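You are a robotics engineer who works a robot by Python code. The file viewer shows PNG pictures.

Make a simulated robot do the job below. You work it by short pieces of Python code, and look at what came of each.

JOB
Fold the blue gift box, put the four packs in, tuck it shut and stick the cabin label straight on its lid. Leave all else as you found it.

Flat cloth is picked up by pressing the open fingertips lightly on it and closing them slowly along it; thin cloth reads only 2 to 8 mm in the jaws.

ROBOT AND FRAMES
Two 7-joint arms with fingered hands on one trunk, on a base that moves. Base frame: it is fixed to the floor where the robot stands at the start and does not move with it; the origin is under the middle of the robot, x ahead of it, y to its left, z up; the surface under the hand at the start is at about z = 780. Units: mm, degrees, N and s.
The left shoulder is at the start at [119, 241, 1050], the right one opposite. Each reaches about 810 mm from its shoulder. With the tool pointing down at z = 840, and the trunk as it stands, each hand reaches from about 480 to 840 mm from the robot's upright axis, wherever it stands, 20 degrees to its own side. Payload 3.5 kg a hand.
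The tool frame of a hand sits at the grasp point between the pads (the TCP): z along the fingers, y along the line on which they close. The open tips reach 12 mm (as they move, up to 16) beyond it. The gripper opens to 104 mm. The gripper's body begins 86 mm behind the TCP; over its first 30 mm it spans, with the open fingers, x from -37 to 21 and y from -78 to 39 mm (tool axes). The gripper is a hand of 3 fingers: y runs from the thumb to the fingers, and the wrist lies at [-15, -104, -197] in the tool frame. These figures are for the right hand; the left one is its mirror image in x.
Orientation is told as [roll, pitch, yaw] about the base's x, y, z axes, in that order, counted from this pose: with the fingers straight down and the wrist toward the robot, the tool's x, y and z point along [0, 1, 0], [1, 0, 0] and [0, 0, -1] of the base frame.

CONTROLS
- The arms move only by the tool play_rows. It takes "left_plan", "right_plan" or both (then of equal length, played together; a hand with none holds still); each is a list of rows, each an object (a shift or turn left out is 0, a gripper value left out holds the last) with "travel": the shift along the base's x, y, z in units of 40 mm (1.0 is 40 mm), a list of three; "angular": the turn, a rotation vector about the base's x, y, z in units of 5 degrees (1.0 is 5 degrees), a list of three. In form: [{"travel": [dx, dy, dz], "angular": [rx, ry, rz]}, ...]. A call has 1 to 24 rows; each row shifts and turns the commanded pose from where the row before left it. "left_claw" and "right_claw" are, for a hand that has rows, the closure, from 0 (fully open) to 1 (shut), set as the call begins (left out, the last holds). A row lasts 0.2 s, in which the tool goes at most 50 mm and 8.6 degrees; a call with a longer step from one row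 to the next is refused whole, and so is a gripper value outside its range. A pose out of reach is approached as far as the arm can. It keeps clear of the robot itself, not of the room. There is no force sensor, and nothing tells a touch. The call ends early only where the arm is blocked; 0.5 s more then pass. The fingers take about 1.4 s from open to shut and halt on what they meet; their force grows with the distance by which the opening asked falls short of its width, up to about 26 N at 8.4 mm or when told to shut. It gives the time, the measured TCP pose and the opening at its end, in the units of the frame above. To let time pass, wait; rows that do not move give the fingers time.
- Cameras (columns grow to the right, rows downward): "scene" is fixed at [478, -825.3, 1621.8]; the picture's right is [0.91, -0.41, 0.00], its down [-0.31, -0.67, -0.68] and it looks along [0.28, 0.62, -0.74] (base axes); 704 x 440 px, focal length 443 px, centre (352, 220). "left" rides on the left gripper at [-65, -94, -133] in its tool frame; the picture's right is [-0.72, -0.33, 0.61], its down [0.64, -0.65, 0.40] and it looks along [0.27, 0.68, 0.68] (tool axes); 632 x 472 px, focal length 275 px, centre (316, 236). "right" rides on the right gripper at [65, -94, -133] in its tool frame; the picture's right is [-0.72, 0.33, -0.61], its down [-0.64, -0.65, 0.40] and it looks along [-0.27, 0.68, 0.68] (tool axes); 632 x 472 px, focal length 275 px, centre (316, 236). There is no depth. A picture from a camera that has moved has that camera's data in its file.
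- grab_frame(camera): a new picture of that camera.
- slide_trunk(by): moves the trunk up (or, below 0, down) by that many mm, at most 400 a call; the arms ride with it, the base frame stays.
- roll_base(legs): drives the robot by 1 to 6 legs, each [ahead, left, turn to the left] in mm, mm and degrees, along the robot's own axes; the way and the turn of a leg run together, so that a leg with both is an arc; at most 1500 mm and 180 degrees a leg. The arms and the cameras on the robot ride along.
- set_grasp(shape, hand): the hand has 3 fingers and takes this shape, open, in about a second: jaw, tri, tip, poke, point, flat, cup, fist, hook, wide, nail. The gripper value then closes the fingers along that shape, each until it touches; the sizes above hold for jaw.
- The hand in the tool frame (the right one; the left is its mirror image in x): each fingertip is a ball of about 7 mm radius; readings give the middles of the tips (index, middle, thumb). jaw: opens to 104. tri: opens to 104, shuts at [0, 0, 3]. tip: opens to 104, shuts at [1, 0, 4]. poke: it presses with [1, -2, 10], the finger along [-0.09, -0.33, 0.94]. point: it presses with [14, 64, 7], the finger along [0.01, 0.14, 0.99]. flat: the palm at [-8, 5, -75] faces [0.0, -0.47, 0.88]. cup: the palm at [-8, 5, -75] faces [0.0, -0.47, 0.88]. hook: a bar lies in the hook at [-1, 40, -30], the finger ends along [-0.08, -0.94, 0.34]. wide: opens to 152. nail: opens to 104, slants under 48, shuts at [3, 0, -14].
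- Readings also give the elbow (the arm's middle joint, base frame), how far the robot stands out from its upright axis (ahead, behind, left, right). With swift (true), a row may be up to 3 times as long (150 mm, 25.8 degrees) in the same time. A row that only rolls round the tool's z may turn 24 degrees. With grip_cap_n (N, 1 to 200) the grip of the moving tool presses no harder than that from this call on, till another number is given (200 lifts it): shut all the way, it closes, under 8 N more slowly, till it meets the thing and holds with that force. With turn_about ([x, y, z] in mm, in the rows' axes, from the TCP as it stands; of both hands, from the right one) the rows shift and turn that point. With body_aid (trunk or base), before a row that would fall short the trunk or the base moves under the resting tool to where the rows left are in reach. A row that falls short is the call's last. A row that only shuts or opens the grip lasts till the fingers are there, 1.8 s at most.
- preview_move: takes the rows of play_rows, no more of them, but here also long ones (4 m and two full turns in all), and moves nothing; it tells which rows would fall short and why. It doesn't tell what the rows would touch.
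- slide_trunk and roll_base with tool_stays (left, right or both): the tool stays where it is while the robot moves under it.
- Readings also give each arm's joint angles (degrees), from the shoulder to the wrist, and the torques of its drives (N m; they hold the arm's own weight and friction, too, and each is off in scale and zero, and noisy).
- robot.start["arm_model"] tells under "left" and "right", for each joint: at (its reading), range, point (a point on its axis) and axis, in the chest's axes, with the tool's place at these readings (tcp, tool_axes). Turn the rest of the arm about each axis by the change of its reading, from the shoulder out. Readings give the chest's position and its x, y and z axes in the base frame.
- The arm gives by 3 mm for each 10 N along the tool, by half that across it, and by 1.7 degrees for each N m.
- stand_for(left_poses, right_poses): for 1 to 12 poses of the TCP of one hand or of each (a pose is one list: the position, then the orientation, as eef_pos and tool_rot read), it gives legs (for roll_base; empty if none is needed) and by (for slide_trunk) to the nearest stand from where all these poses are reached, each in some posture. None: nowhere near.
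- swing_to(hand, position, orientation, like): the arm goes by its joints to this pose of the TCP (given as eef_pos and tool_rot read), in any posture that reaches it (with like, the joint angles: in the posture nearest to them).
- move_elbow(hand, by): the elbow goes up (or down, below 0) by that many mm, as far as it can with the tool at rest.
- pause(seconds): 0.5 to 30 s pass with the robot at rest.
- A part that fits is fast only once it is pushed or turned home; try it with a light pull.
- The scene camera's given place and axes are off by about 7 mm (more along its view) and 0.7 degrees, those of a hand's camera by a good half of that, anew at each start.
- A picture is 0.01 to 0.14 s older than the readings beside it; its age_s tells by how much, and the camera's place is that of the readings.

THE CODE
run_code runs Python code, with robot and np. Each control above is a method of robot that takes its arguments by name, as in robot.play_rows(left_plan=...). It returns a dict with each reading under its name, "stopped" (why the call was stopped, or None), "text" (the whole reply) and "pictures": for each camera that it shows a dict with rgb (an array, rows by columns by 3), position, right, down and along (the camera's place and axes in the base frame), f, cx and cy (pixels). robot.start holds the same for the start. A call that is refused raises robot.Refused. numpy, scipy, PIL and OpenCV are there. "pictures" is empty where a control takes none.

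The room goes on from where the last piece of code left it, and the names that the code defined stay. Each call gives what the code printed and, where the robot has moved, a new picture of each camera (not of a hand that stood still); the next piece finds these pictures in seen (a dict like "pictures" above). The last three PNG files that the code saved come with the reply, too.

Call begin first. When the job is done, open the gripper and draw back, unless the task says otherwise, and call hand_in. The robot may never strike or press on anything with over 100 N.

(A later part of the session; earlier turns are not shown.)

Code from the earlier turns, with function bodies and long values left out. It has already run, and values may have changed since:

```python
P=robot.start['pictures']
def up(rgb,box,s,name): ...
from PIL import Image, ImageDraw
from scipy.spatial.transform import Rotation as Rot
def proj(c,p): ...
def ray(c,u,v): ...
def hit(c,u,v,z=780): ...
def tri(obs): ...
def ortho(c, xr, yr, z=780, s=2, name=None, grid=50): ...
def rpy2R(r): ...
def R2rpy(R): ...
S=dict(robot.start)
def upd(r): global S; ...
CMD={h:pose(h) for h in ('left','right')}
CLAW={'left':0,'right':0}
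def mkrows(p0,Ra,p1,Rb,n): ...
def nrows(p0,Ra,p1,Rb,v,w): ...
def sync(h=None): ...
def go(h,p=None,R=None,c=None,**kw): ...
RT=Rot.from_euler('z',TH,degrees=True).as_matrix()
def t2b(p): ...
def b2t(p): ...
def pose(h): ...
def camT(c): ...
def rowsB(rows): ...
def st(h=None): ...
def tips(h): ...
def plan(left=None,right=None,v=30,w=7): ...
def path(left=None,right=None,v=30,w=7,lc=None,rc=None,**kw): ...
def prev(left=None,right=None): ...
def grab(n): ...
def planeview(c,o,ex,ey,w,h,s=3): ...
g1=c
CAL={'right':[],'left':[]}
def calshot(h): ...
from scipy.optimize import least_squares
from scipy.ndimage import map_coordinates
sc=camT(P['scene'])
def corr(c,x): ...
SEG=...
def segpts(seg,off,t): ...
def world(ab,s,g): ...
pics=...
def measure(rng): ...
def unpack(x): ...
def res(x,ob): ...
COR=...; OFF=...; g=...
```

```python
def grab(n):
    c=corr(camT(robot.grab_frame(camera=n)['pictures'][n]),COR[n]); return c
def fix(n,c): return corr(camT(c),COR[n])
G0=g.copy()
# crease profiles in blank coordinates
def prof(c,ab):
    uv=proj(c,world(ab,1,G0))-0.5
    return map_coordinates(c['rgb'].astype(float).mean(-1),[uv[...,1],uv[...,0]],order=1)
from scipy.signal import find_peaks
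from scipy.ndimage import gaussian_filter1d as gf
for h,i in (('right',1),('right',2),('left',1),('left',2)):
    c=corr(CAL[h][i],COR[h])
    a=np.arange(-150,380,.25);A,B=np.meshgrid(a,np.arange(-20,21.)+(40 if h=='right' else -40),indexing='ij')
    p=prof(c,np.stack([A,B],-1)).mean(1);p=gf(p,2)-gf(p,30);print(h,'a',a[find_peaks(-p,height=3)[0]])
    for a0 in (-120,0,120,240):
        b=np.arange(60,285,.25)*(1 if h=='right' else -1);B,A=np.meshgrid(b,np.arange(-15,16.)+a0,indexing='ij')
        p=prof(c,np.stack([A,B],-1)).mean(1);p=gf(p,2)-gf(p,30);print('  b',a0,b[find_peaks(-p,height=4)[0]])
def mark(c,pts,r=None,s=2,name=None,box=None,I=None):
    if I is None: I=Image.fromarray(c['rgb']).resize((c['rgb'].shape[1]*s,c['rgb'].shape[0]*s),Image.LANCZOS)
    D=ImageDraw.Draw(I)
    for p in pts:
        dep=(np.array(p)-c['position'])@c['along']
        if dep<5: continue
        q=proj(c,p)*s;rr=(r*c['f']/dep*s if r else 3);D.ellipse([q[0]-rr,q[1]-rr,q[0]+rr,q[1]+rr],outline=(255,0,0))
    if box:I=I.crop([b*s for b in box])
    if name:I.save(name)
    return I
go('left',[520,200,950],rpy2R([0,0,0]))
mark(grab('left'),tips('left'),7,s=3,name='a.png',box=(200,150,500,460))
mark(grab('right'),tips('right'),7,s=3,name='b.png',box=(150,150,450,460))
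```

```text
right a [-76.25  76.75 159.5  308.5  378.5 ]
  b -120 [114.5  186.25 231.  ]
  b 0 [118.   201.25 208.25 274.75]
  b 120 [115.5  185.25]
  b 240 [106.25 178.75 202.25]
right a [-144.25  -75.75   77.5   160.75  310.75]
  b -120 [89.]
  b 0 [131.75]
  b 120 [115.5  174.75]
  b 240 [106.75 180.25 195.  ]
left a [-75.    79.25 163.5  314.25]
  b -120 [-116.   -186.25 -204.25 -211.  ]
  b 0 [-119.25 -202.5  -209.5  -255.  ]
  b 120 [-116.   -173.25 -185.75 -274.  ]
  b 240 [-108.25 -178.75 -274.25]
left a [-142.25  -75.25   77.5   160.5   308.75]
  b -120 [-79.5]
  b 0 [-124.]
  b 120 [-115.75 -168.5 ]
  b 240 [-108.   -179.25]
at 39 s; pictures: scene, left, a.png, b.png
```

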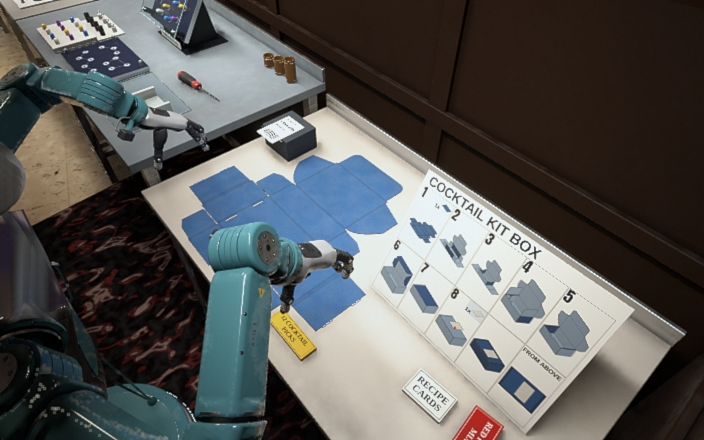

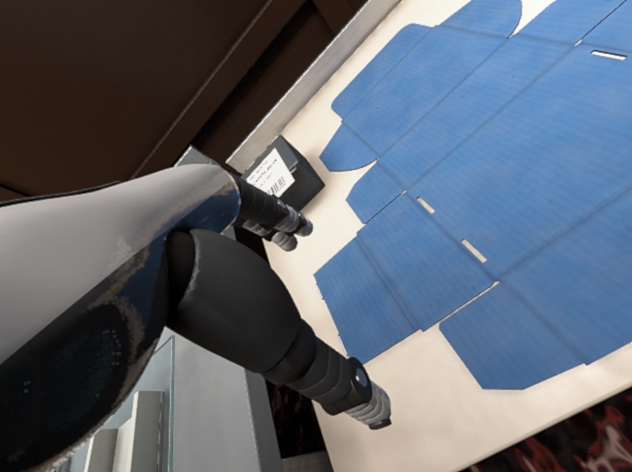

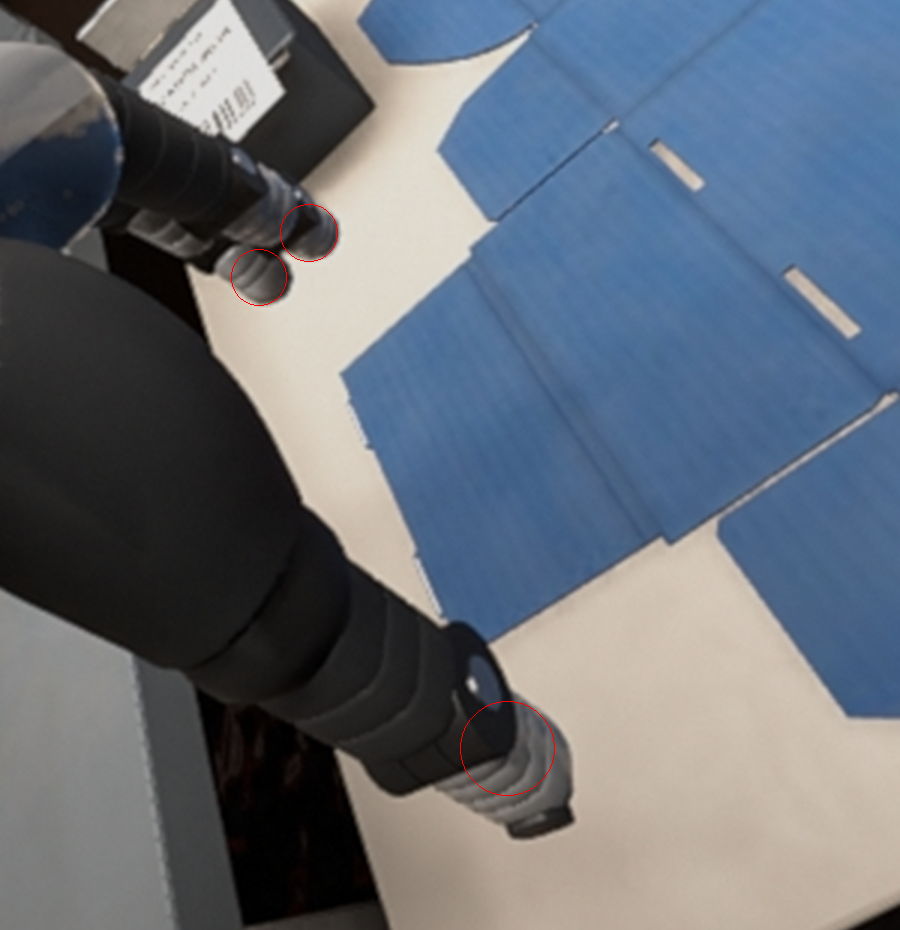

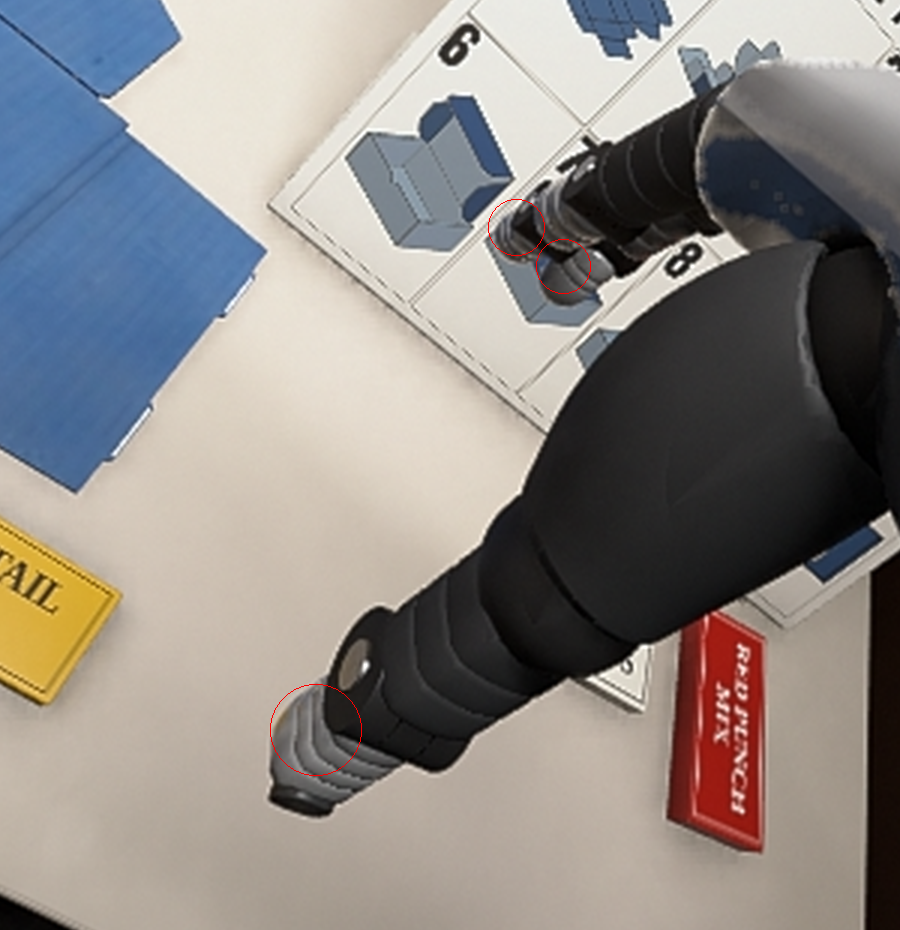

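```python
AM=robot.start['arm_model']
def chest():
    return b2t(S['chest position']),RT.T@np.array(S['chest axes']).T
def fk(h,q,ch=None):
    m=AM[h];R=np.eye(3);t=np.zeros(3);pts=[]
    for i in range(7):
        ax=np.array(m['axis'][i]);ax=ax/np.linalg.norm(ax);p=np.array(m['point'][i])
        pts.append(R@p+t)
        Ri=Rot.from_rotvec(ax*np.radians(q[i]-m['at'][i])).as_matrix()
        t=R@(p-Ri@p)+t;R=R@Ri
    cp,cR=ch or chest()
    return cp+cR@(R@np.array(m['tcp'])+t),cR@R@np.array(m['tool_axes']).T,np.array([cp+cR@p for p in pts])
def ik(h,p,R,q0=None,ch=None,wq=0.02):
    q0=np.array(S[h+'_joint angles'] if q0 is None else q0,float);rg=np.array(AM[h]['range'])
    def f(q):
        a,B,_=fk(h,q,ch);return np.concatenate([a-p,Rot.from_matrix(B@R.T).as_rotvec(degrees=True)*3,(q-q0)*wq])
    s=least_squares(f,np.clip(q0,rg[:,0]+1,rg[:,1]-1),bounds=(rg[:,0],rg[:,1]))
    return s.x,np.linalg.norm(s.fun[:6])
for h in ('left','right'):
    a,B,pts=fk(h,S[h+'_joint angles']);print(a.round(1),pose(h)[0].round(1),pts.round())
upd(robot.set_grasp(shape='nail',hand='right'))
path(left=[([560,130,900],rpy2R([-35,0,-60]))],right=[([600,-110,900],rpy2R([0,0,0]))]); st()
print(S['right_fingertips'])
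ims=[]
for cl in (0,0.55,0.8,1.0):
    go('right',c=cl); go('right'); print(cl,S['right_opening'],S['right_fingertips'])
    ims.append(mark(grab('left'),tips('right'),7))
M=Image.new('RGB',(1264*2,944*2))
for i,I in enumerate(ims):M.paste(I,(1264*(i%2),944*(i//2)))
M.resize((1896,1416)).save('a.png')
```

```text
[520.5 200.2 951. ] [520.8 200.5 950.7] [[ 123.  173. 1049.]
 [ 122.  240. 1049.]
 [ 175.  313. 1055.]
 [ 319.  469. 1078.]
 [ 368.  394. 1106.]
 [ 416.  216. 1148.]
 [ 449.  216. 1104.]]
[ 518.7 -331.   996.9] [ 520.8 -331.5  997.6] [[ 123. -174. 1049.]
 [ 123. -241. 1049.]
 [ 148. -328. 1055.]
 [ 228. -523. 1084.]
 [ 301. -480. 1125.]
 [ 415. -346. 1194.]
 [ 448. -346. 1150.]]
left pos [559.6 128.9 899.8] rpy [-35.1  -0.1 -60. ] err [-0.4 -1.1 -0.2] 0.1 open 103.7 q [92.9, 38.7, -67.0, 74.9, 120.4, -79.0, -15.3] elb [ 368.  408. 1004.]
right pos [ 600. -111.  899.] rpy [0.1 0.  0.2] err [-0. -1. -1.] 0.2 open 103.9 q [109.6, 33.7, -85.9, 106.9, 59.2, -84.2, 73.8] elb [ 388. -385. 1069.]
[[1.6, 57.9, 1.9], [-9.2, -4.1, -47.2], [-0.5, -59.8, 2.1]]
0 103.9 [[1.6, 57.9, 1.9], [-9.2, -4.1, -47.2], [-0.5, -59.8, 2.1]]
0.55 48.6 [[1.1, 31.2, -14.4], [-9.2, -4.1, -47.2], [2.0, -31.1, -13.6]]
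0.8 21.5 [[2.6, 17.6, -13.9], [-9.2, -4.1, -47.2], [1.5, -18.4, -14.8]]
1.0 0.1 [[3.4, 3.0, -14.4], [-9.5, -4.1, -55.3], [0.8, -6.4, -15.9]]
at 50 s; pictures: scene, right, left, a.png
```

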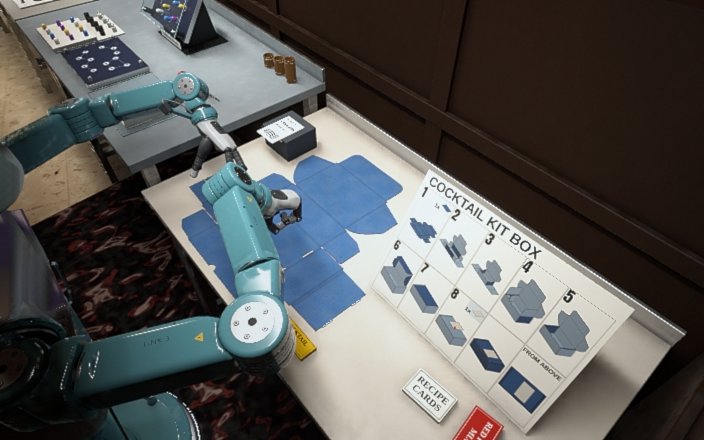

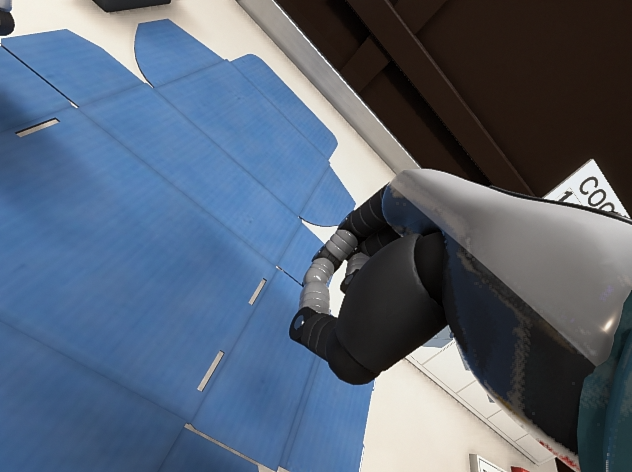

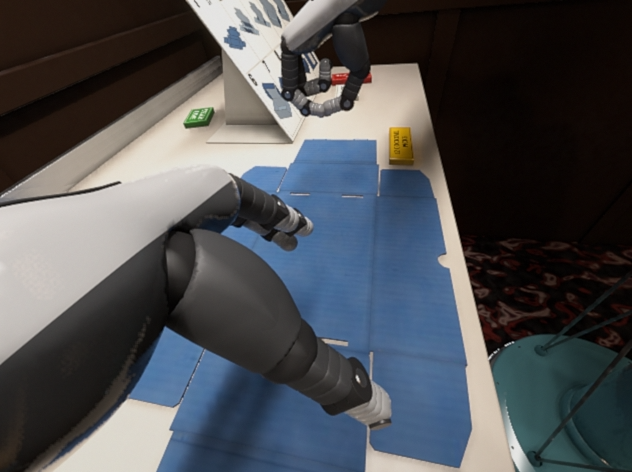

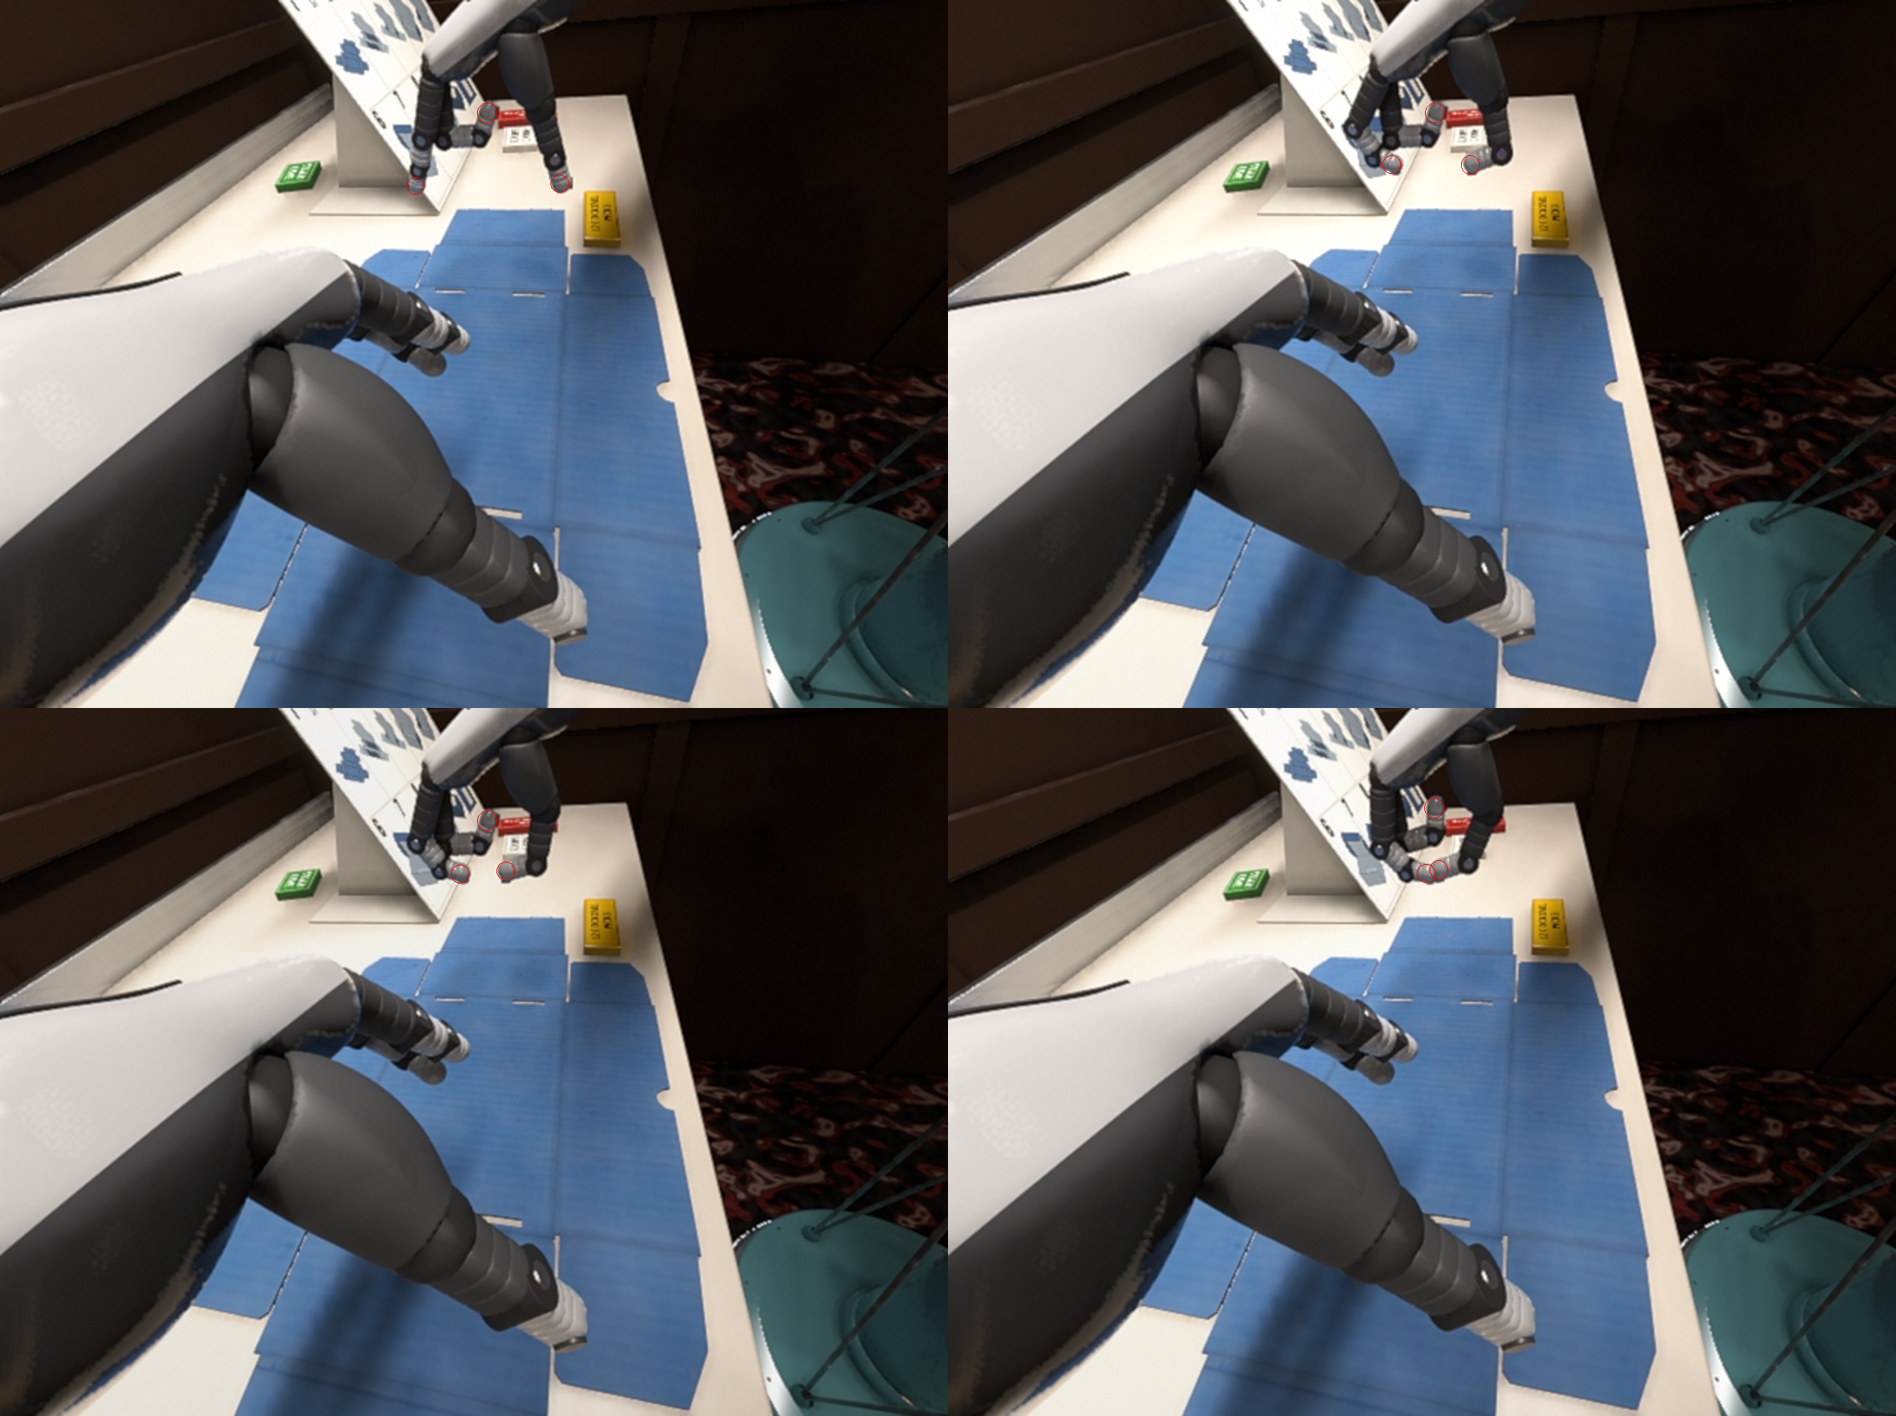

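```python
path(left=[([640,95,850],rpy2R([-45,-15,-60]))],right=[([560,-30,900],rpy2R([0,0,0]))]); st()
def sideview(c,h='right',s=3):
    p,R=pose(h)
    I=planeview(c,p+R@np.array([0,120,-140]),-R[:,1],R[:,2],240,180,s)
    D=ImageDraw.Draw(I,'RGBA')
    for y in range(-100,121,20):D.line([((120-y)*s,0),((120-y)*s,I.height)],fill=(255,0,0,60));D.text(((120-y)*s,0),str(y),fill=(255,0,0))
    for z in range(-140,41,20):D.line([(0,(z+140)*s),(I.width,(z+140)*s)],fill=(255,0,0,60));D.text((0,(z+140)*s),str(z),fill=(255,0,0))
    return I
def sheet(ims,n,name):
    w,h=ims[0].size;M=Image.new('RGB',(w*n,h*((len(ims)+n-1)//n)))
    for i,I in enumerate(ims):M.paste(I,(w*(i%n),h*(i//n)))
    M.save(name)
ims=[]
for cl in (0.55,0.3,0):
    go('right',c=cl); go('right'); print(cl,S['right_opening'],S['right_fingertips'])
    ims.append(sideview(grab('left')))
sheet(ims,2,'a.png')
```

```text
left pos [632.   98.2 853.3] rpy [-44.3 -13.9 -60.2] err [-8.   3.2  3.3] 1.3 open 103.7 q [94.8, 8.2, -60.4, 8.5, 125.6, -95.0, -52.3] elb [ 422.  259. 1008.]
right pos [560.7 -32.9 899. ] rpy [0.1 0.  0.2] err [ 0.7 -2.9 -1. ] 0.2 open 0.1 q [111.5, 21.3, -87.1, 108.2, 59.3, -90.7, 86.0] elb [ 412. -326. 1079.]
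0.55 47.4 [[0.3, 29.5, -14.0], [-8.2, -4.0, -48.2], [0.5, -30.9, -13.7]]
0.3 72.5 [[1.0, 43.2, 3.9], [-8.2, -4.0, -48.2], [0.8, -45.4, 3.3]]
0 99.2 [[0.1, 58.1, 2.7], [-8.2, -4.0, -48.2], [0.5, -59.4, 2.6]]
at 60 s; pictures: scene, right, left, a.png
```

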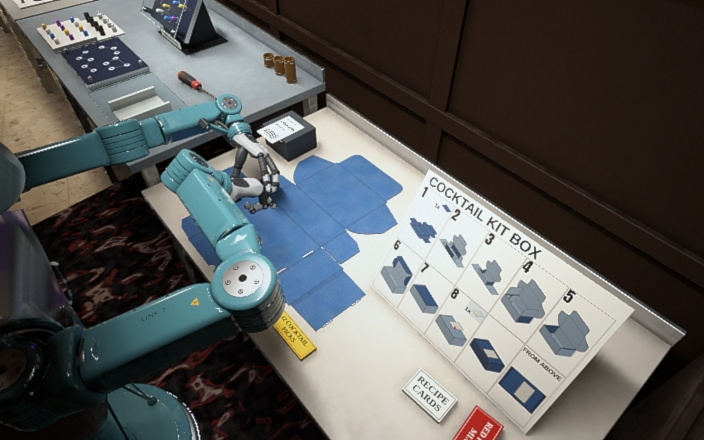

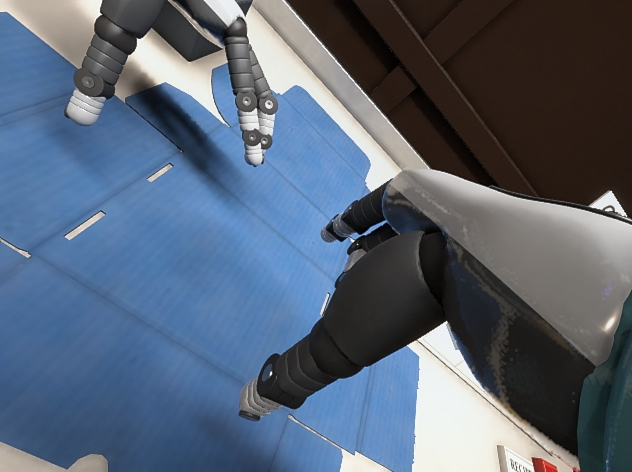

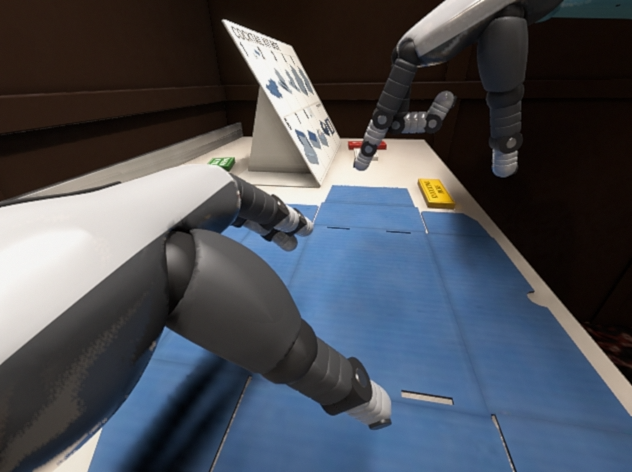

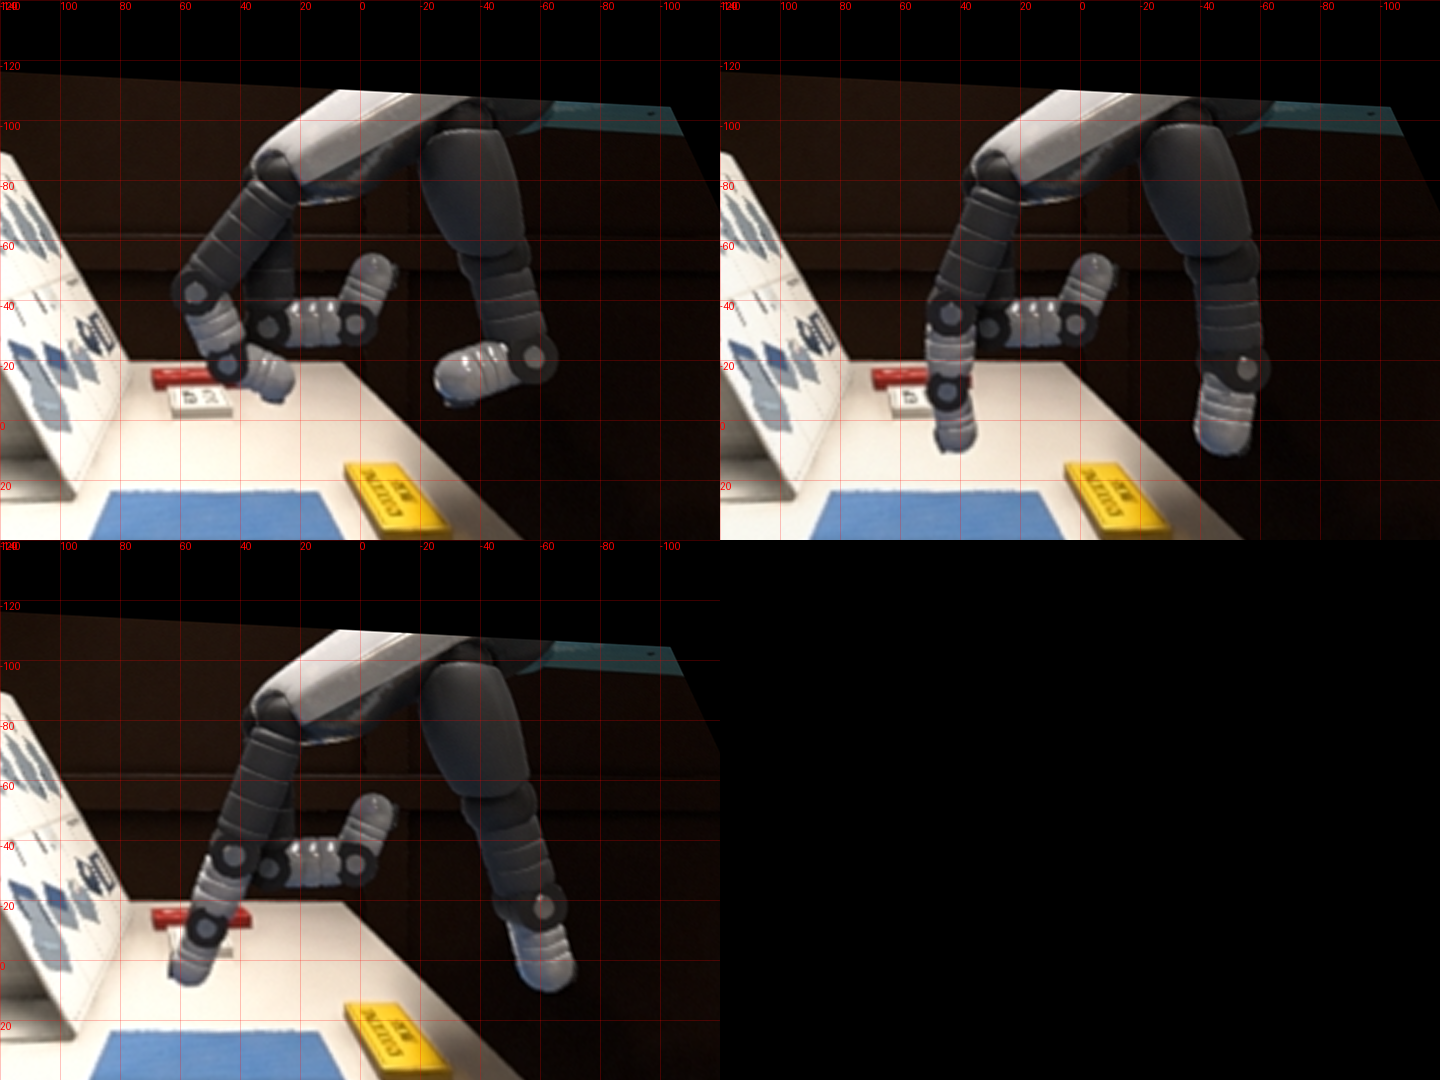

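```python
go('left',[625,105,858]); 
ims=[]
for sh,cls in (('jaw',(0,1)),('point',(0,)),('poke',(0,)),('flat',(0,)),('hook',(0,)),('wide',(0,)),('tip',(1,)),('fist',(0,))):
    upd(robot.set_grasp(shape=sh,hand='right'))
    for cl in cls:
        go('right',c=cl); go('right'); print(sh,cl,S['right_opening'],S['right_fingertips'])
        ims.append(sideview(grab('left')))
sheet(ims,3,'a.png'); st()
```

```text
jaw 0 96.8 [[6.3, 59.8, 2.1], [-11.5, 59.3, 4.2], [0.2, -58.4, 2.0]]
jaw 1 0.0 [[5.9, 2.9, 4.3], [-9.1, -0.4, 3.4], [0.5, -1.8, 0.6]]
point 0 0.0 [[13.1, 58.9, 3.1], [-9.2, -7.7, -58.5], [18.3, 30.8, -27.4]]
poke 0 0.0 [[2.1, 0.9, 3.2], [-8.9, -3.7, -47.7], [5.7, -3.1, -41.2]]
flat 0 0.0 [[10.6, 93.7, -21.3], [-11.0, 105.4, -19.5], [41.5, 56.6, -47.2]]
hook 0 39.8 [[8.0, 33.3, -15.6], [-10.6, 36.7, -9.5], [49.4, 48.3, -41.1]]
wide 0 151.3 [[6.5, 81.8, -14.6], [-10.8, 83.1, -12.2], [0.5, -82.9, -14.4]]
tip 1 0.0 [[2.5, 1.9, 4.5], [-8.2, -4.3, -55.4], [-2.6, -6.2, 3.2]]
fist 0 95.9 [[4.2, -5.9, -58.5], [-9.4, -7.7, -57.8], [19.9, 18.3, -20.1]]
left pos [619.8 109.7 861.7] rpy [-44.1 -13.8 -60. ] err [-5.2  4.7  3.7] 1.5 open 103.7 q [88.7, 21.4, -60.7, 36.7, 127.9, -86.9, -40.8] elb [402. 326. 978.]
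right pos [560.8 -32.7 898.9] rpy [0.1 0.  0.2] err [ 0.8 -2.7 -1.1] 0.2 open 95.9 q [111.3, 21.3, -87.2, 108.1, 59.2, -90.6, 85.9] elb [ 412. -326. 1079.]
at 87 s; pictures: scene, right, left
```

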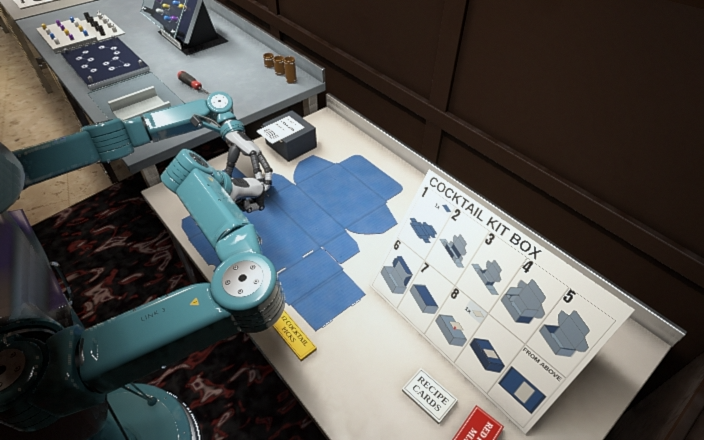

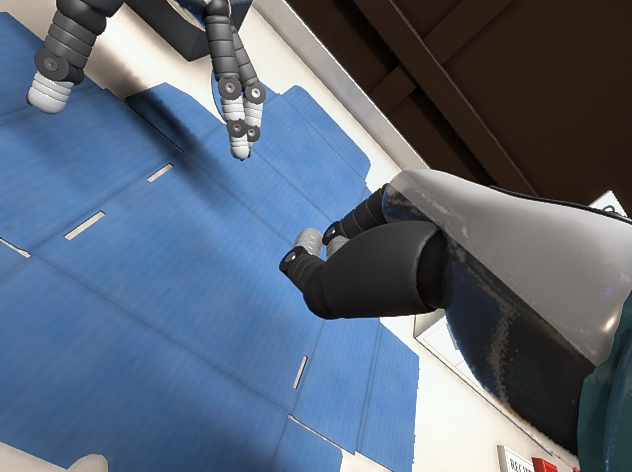

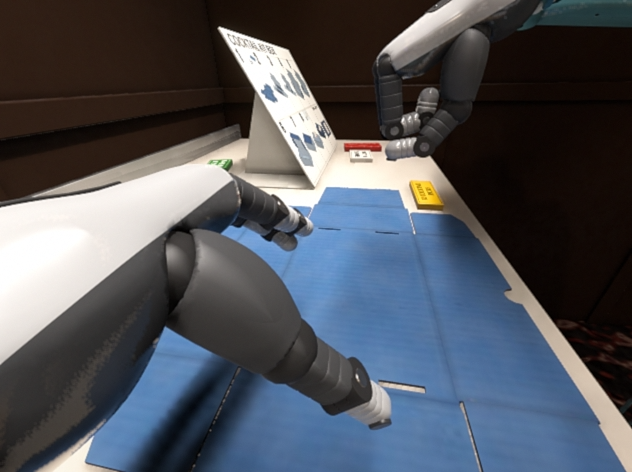

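View /workdir/runs/start0/a.png

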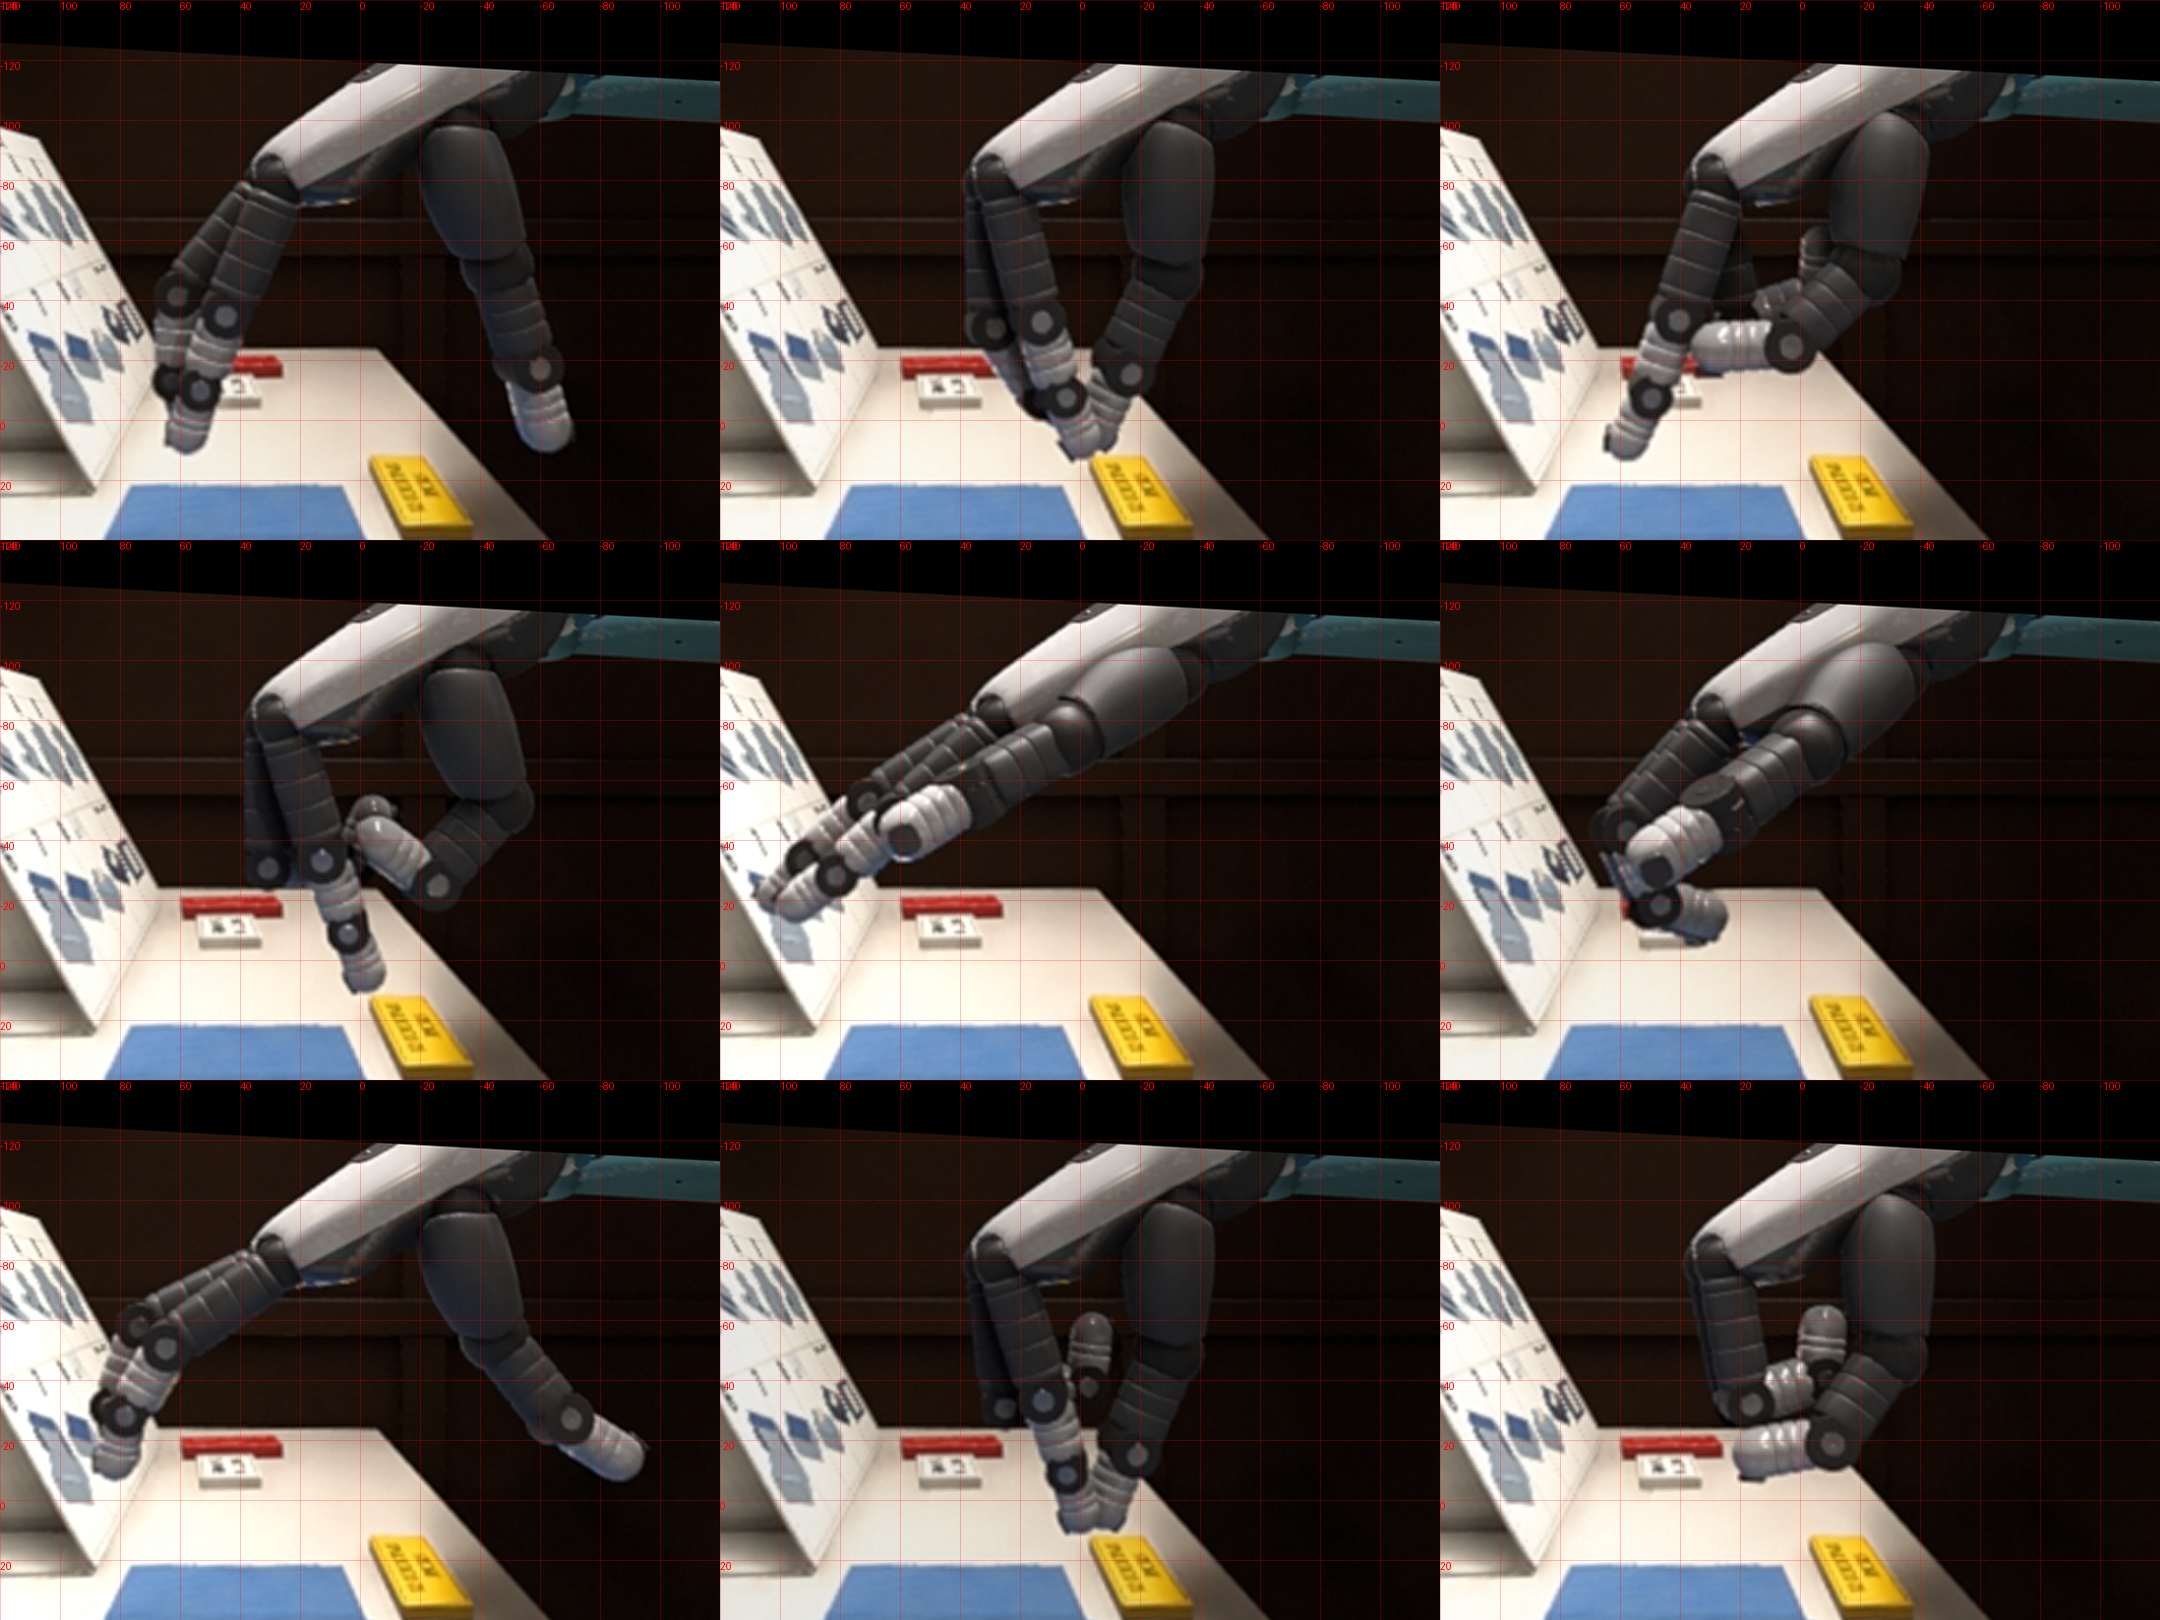

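```python
def jac(h,q=None):
    q=np.array(S[h+'_joint angles'] if q is None else q,float);p0,R_,_=fk(h,q);J=np.zeros((6,7))
    for i in range(7):
        d=q.copy();d[i]+=0.01;p1,R1,_=fk(h,d)
        J[:3,i]=(p1-p0)/1000/np.radians(0.01);J[3:,i]=Rot.from_matrix(R1@R_.T).as_rotvec()/np.radians(0.01)
    return J
TQ0={}
def tare(h): TQ0[h]=np.array(S[h+'_joint torques'])
def force(h):
    J=jac(h)[:3]; return -np.linalg.lstsq(J.T,np.array(S[h+'_joint torques'])-TQ0[h],rcond=None)[0]
def shape(h,s,c=0):
    upd(robot.set_grasp(shape=s,hand=h)); CLAW[h]=0
    if c: go(h,c=c)
def step(h,d,**kw):
    return go(h,CMD[h][0]+np.array(d,float),None,**kw)
go('right',[480,-150,900],rpy2R([0,0,0]))
go('left',[604,40,860],rpy2R([0,0,-80]),c=0.3)
go('left',[604,40,802],v=15); st('left'); tare('left')
for i in range(12):
    step('left',[0,0,-1]); print(CMD['left'][0][2].round(1),(pose('left')[0]-CMD['left'][0]).round(1),tips('left')[:,2].round(1),force('left').round(1))
    if force('left')[2]>6:break
```

```text
left pos [597.7  43.9 807.4] rpy [  0.8   0.6 -79.5] err [-6.3  3.9  5.4] 1.1 open 71.5 q [90.5, 25.9, -74.0, 80.6, 91.9, -64.1, -31.1] elb [398. 347. 983.]
801.0 [-7.5  3.2  5.7] [802.1 802.4 804.5] [ 1.1 -0.1 -0.2]
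800.0 [-5.7  3.9  5.1] [800.5 800.8 802.9] [ 0.9 -0.  -0.3]
799.0 [-6.9  2.8  4.2] [798.6 798.9 801. ] [ 1.7 -0.4 -0.5]
798.0 [-7.3  3.6  3.9] [797.3 797.6 799.7] [1.1 0.4 0.2]
797.0 [-7.1  4.1  4.9] [797.3 797.6 799.7] [ 1.4 -0.6 -0.1]
796.0 [-6.4  2.2  4.4] [795.7 796.  798.2] [ 1.4 -0.9 -0.5]
795.0 [-7.7  3.6  3.8] [794.1 794.4 796.6] [ 1.8 -0.4 -0.8]
794.0 [-6.8  4.1  3.3] [792.7 793.  795.1] [ 2.3 -1.6 -1.5]
793.0 [-5.8  3.1  3.8] [792.1 792.4 794.6] [ 1.7 -1.5 -0.7]
792.0 [-5.8  3.1  4.7] [792.  792.3 794.5] [ 2.2 -1.6 -1.9]
791.0 [-6.7  3.9  5. ] [791.3 791.6 793.8] [ 1.2 -0.9 -0.4]
790.0 [-5.9  3.8  4.8] [790.2 790.5 792.6] [ 1.3 -0.3  0.5]
at 97 s; pictures: scene, right, left
```

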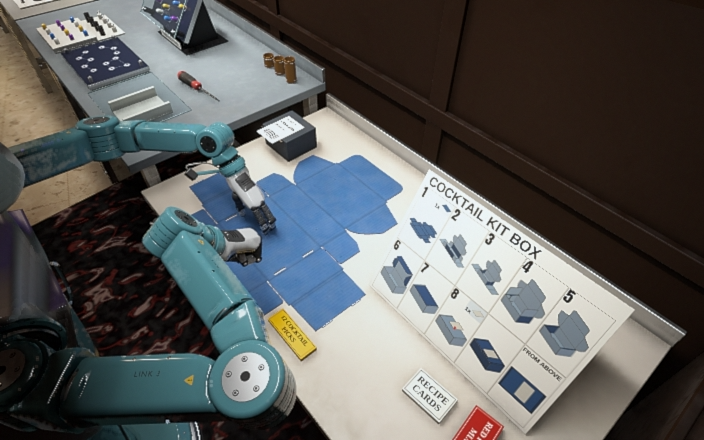

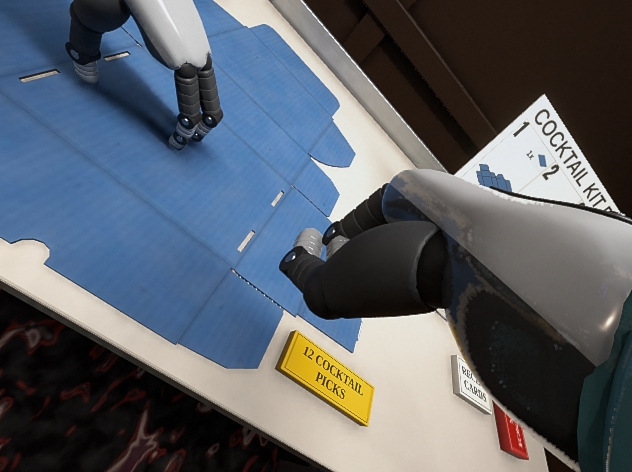

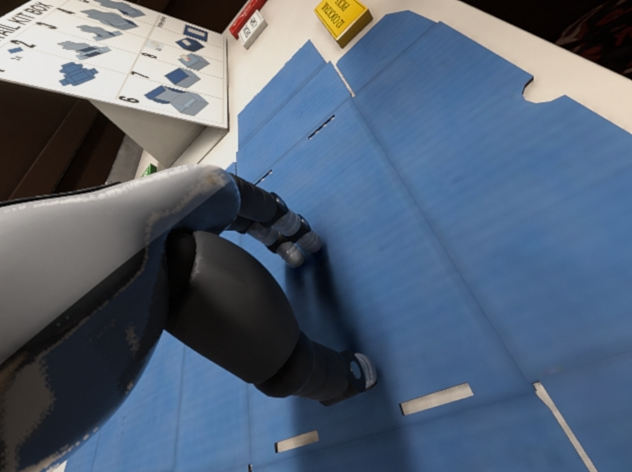

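```python
CMD['left']=(CMD['left'][0]+[-6.6,3.6,4.5],pose('left')[1])
go('left',None,rpy2R([1.5,0,-80]))
for i in range(8):
    step('left',[0,0,-1]); print(CMD['left'][0][2].round(1),(pose('left')[0]-CMD['left'][0]).round(1),tips('left')[:,2].round(1),force('left').round(1),S['left_fingertips'])
    if force('left')[2]>6:break
```

```text
793.5 [0.6 1.7 1.8] [791.6 792.  792.8] [ 0.9 -0.4  2.2] [[-6.1, 42.6, 3.3], [10.4, 43.4, 3.4], [-0.7, -44.5, 2.7]]
792.5 [0.6 1.4 2.5] [791.3 791.2 792.4] [ 2.1 -1.2  2.9] [[-6.1, 42.6, 3.3], [11.7, 43.0, 4.1], [-0.7, -44.5, 2.7]]
791.5 [0.7 1.2 3.6] [790.2 791.3 792.5] [ 1.6 -1.   4.6] [[-6.6, 43.2, 4.6], [11.7, 43.0, 4.1], [-0.7, -44.5, 2.7]]
790.5 [0.2 0.3 4.4] [790.4 791.5 791.9] [ 3.  -2.6  5.3] [[-6.6, 43.2, 4.6], [11.7, 43.0, 4.1], [-0.7, -44.5, 2.7]]
789.5 [-0.2  0.6  4.8] [790.1 790.8 791.3] [ 0.1 -0.6  7.1] [[-5.8, 43.5, 4.2], [11.7, 43.0, 4.1], [-0.7, -44.5, 2.7]]
at 100 s; pictures: scene
```

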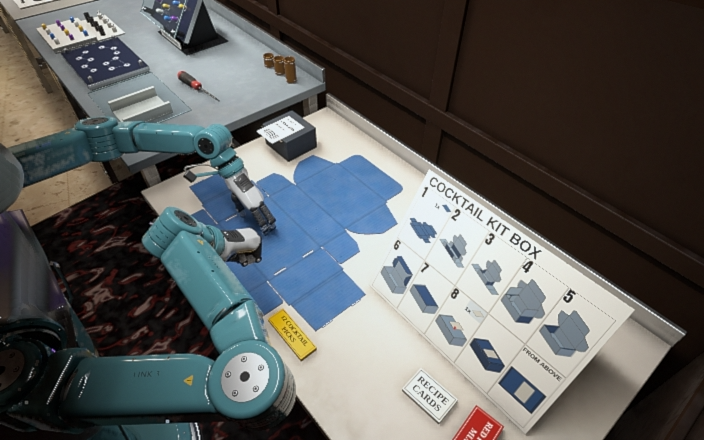

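```python
def at(tp,target,R): return (np.array(target,float)-R@np.array(tp,float),R)
def tool(h,tp):
    p,R=pose(h); return p+R@np.array(tp,float)
TN=np.array([0.5,-27,-5.5])
shape('right','nail',0.55)
Rn=rpy2R([0,-7,0])
path(right=[at(TN,[436,-65,820],Rn)]); path(right=[at(TN,[436,-65,789],Rn)],v=10); tare('right'); st('right')
for i in range(12):
    step('right',[0,0,-1]); print(CMD['right'][0][2].round(1),(pose('right')[0]-CMD['right'][0]).round(1),tool('right',TN).round(1),force('right').round(1),S['right_fingertips'])
    if force('right')[2]>2.5:break
def zoom(c,p,half=60,s=6,name=None):
    q=proj(c,p);x0=int(q[0]-half);y0=int(q[1]-half)
    I=Image.fromarray(c['rgb']).crop((x0,y0,x0+2*half,y0+2*half)).resize((2*half*s,2*half*s),Image.LANCZOS)
    if name:I.save(name)
    return I
sheet([zoom(grab('right'),tool('right',TN)),zoom(grab('left'),tool('right',TN))],2,'a.png')
```

```text
right pos [464.4 -66.8 786.3] rpy [-0.3 -6.8 -0. ] err [ 1.  -1.3 -0.5] 0.4 open 47.8 q [97.7, 26.7, -101.2, 134.3, 32.5, -99.4, 107.4] elb [ 400. -355. 1001.]
785.8 [-0.7 -0.7 -0.9] [435.3 -65.6 787.2] [-1.6 -1.3  3. ] [[0.5, 29.6, -14.5], [-9.0, -4.5, -47.2], [0.7, -31.9, -13.8]]
at 107 s; pictures: scene, right, a.png
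```

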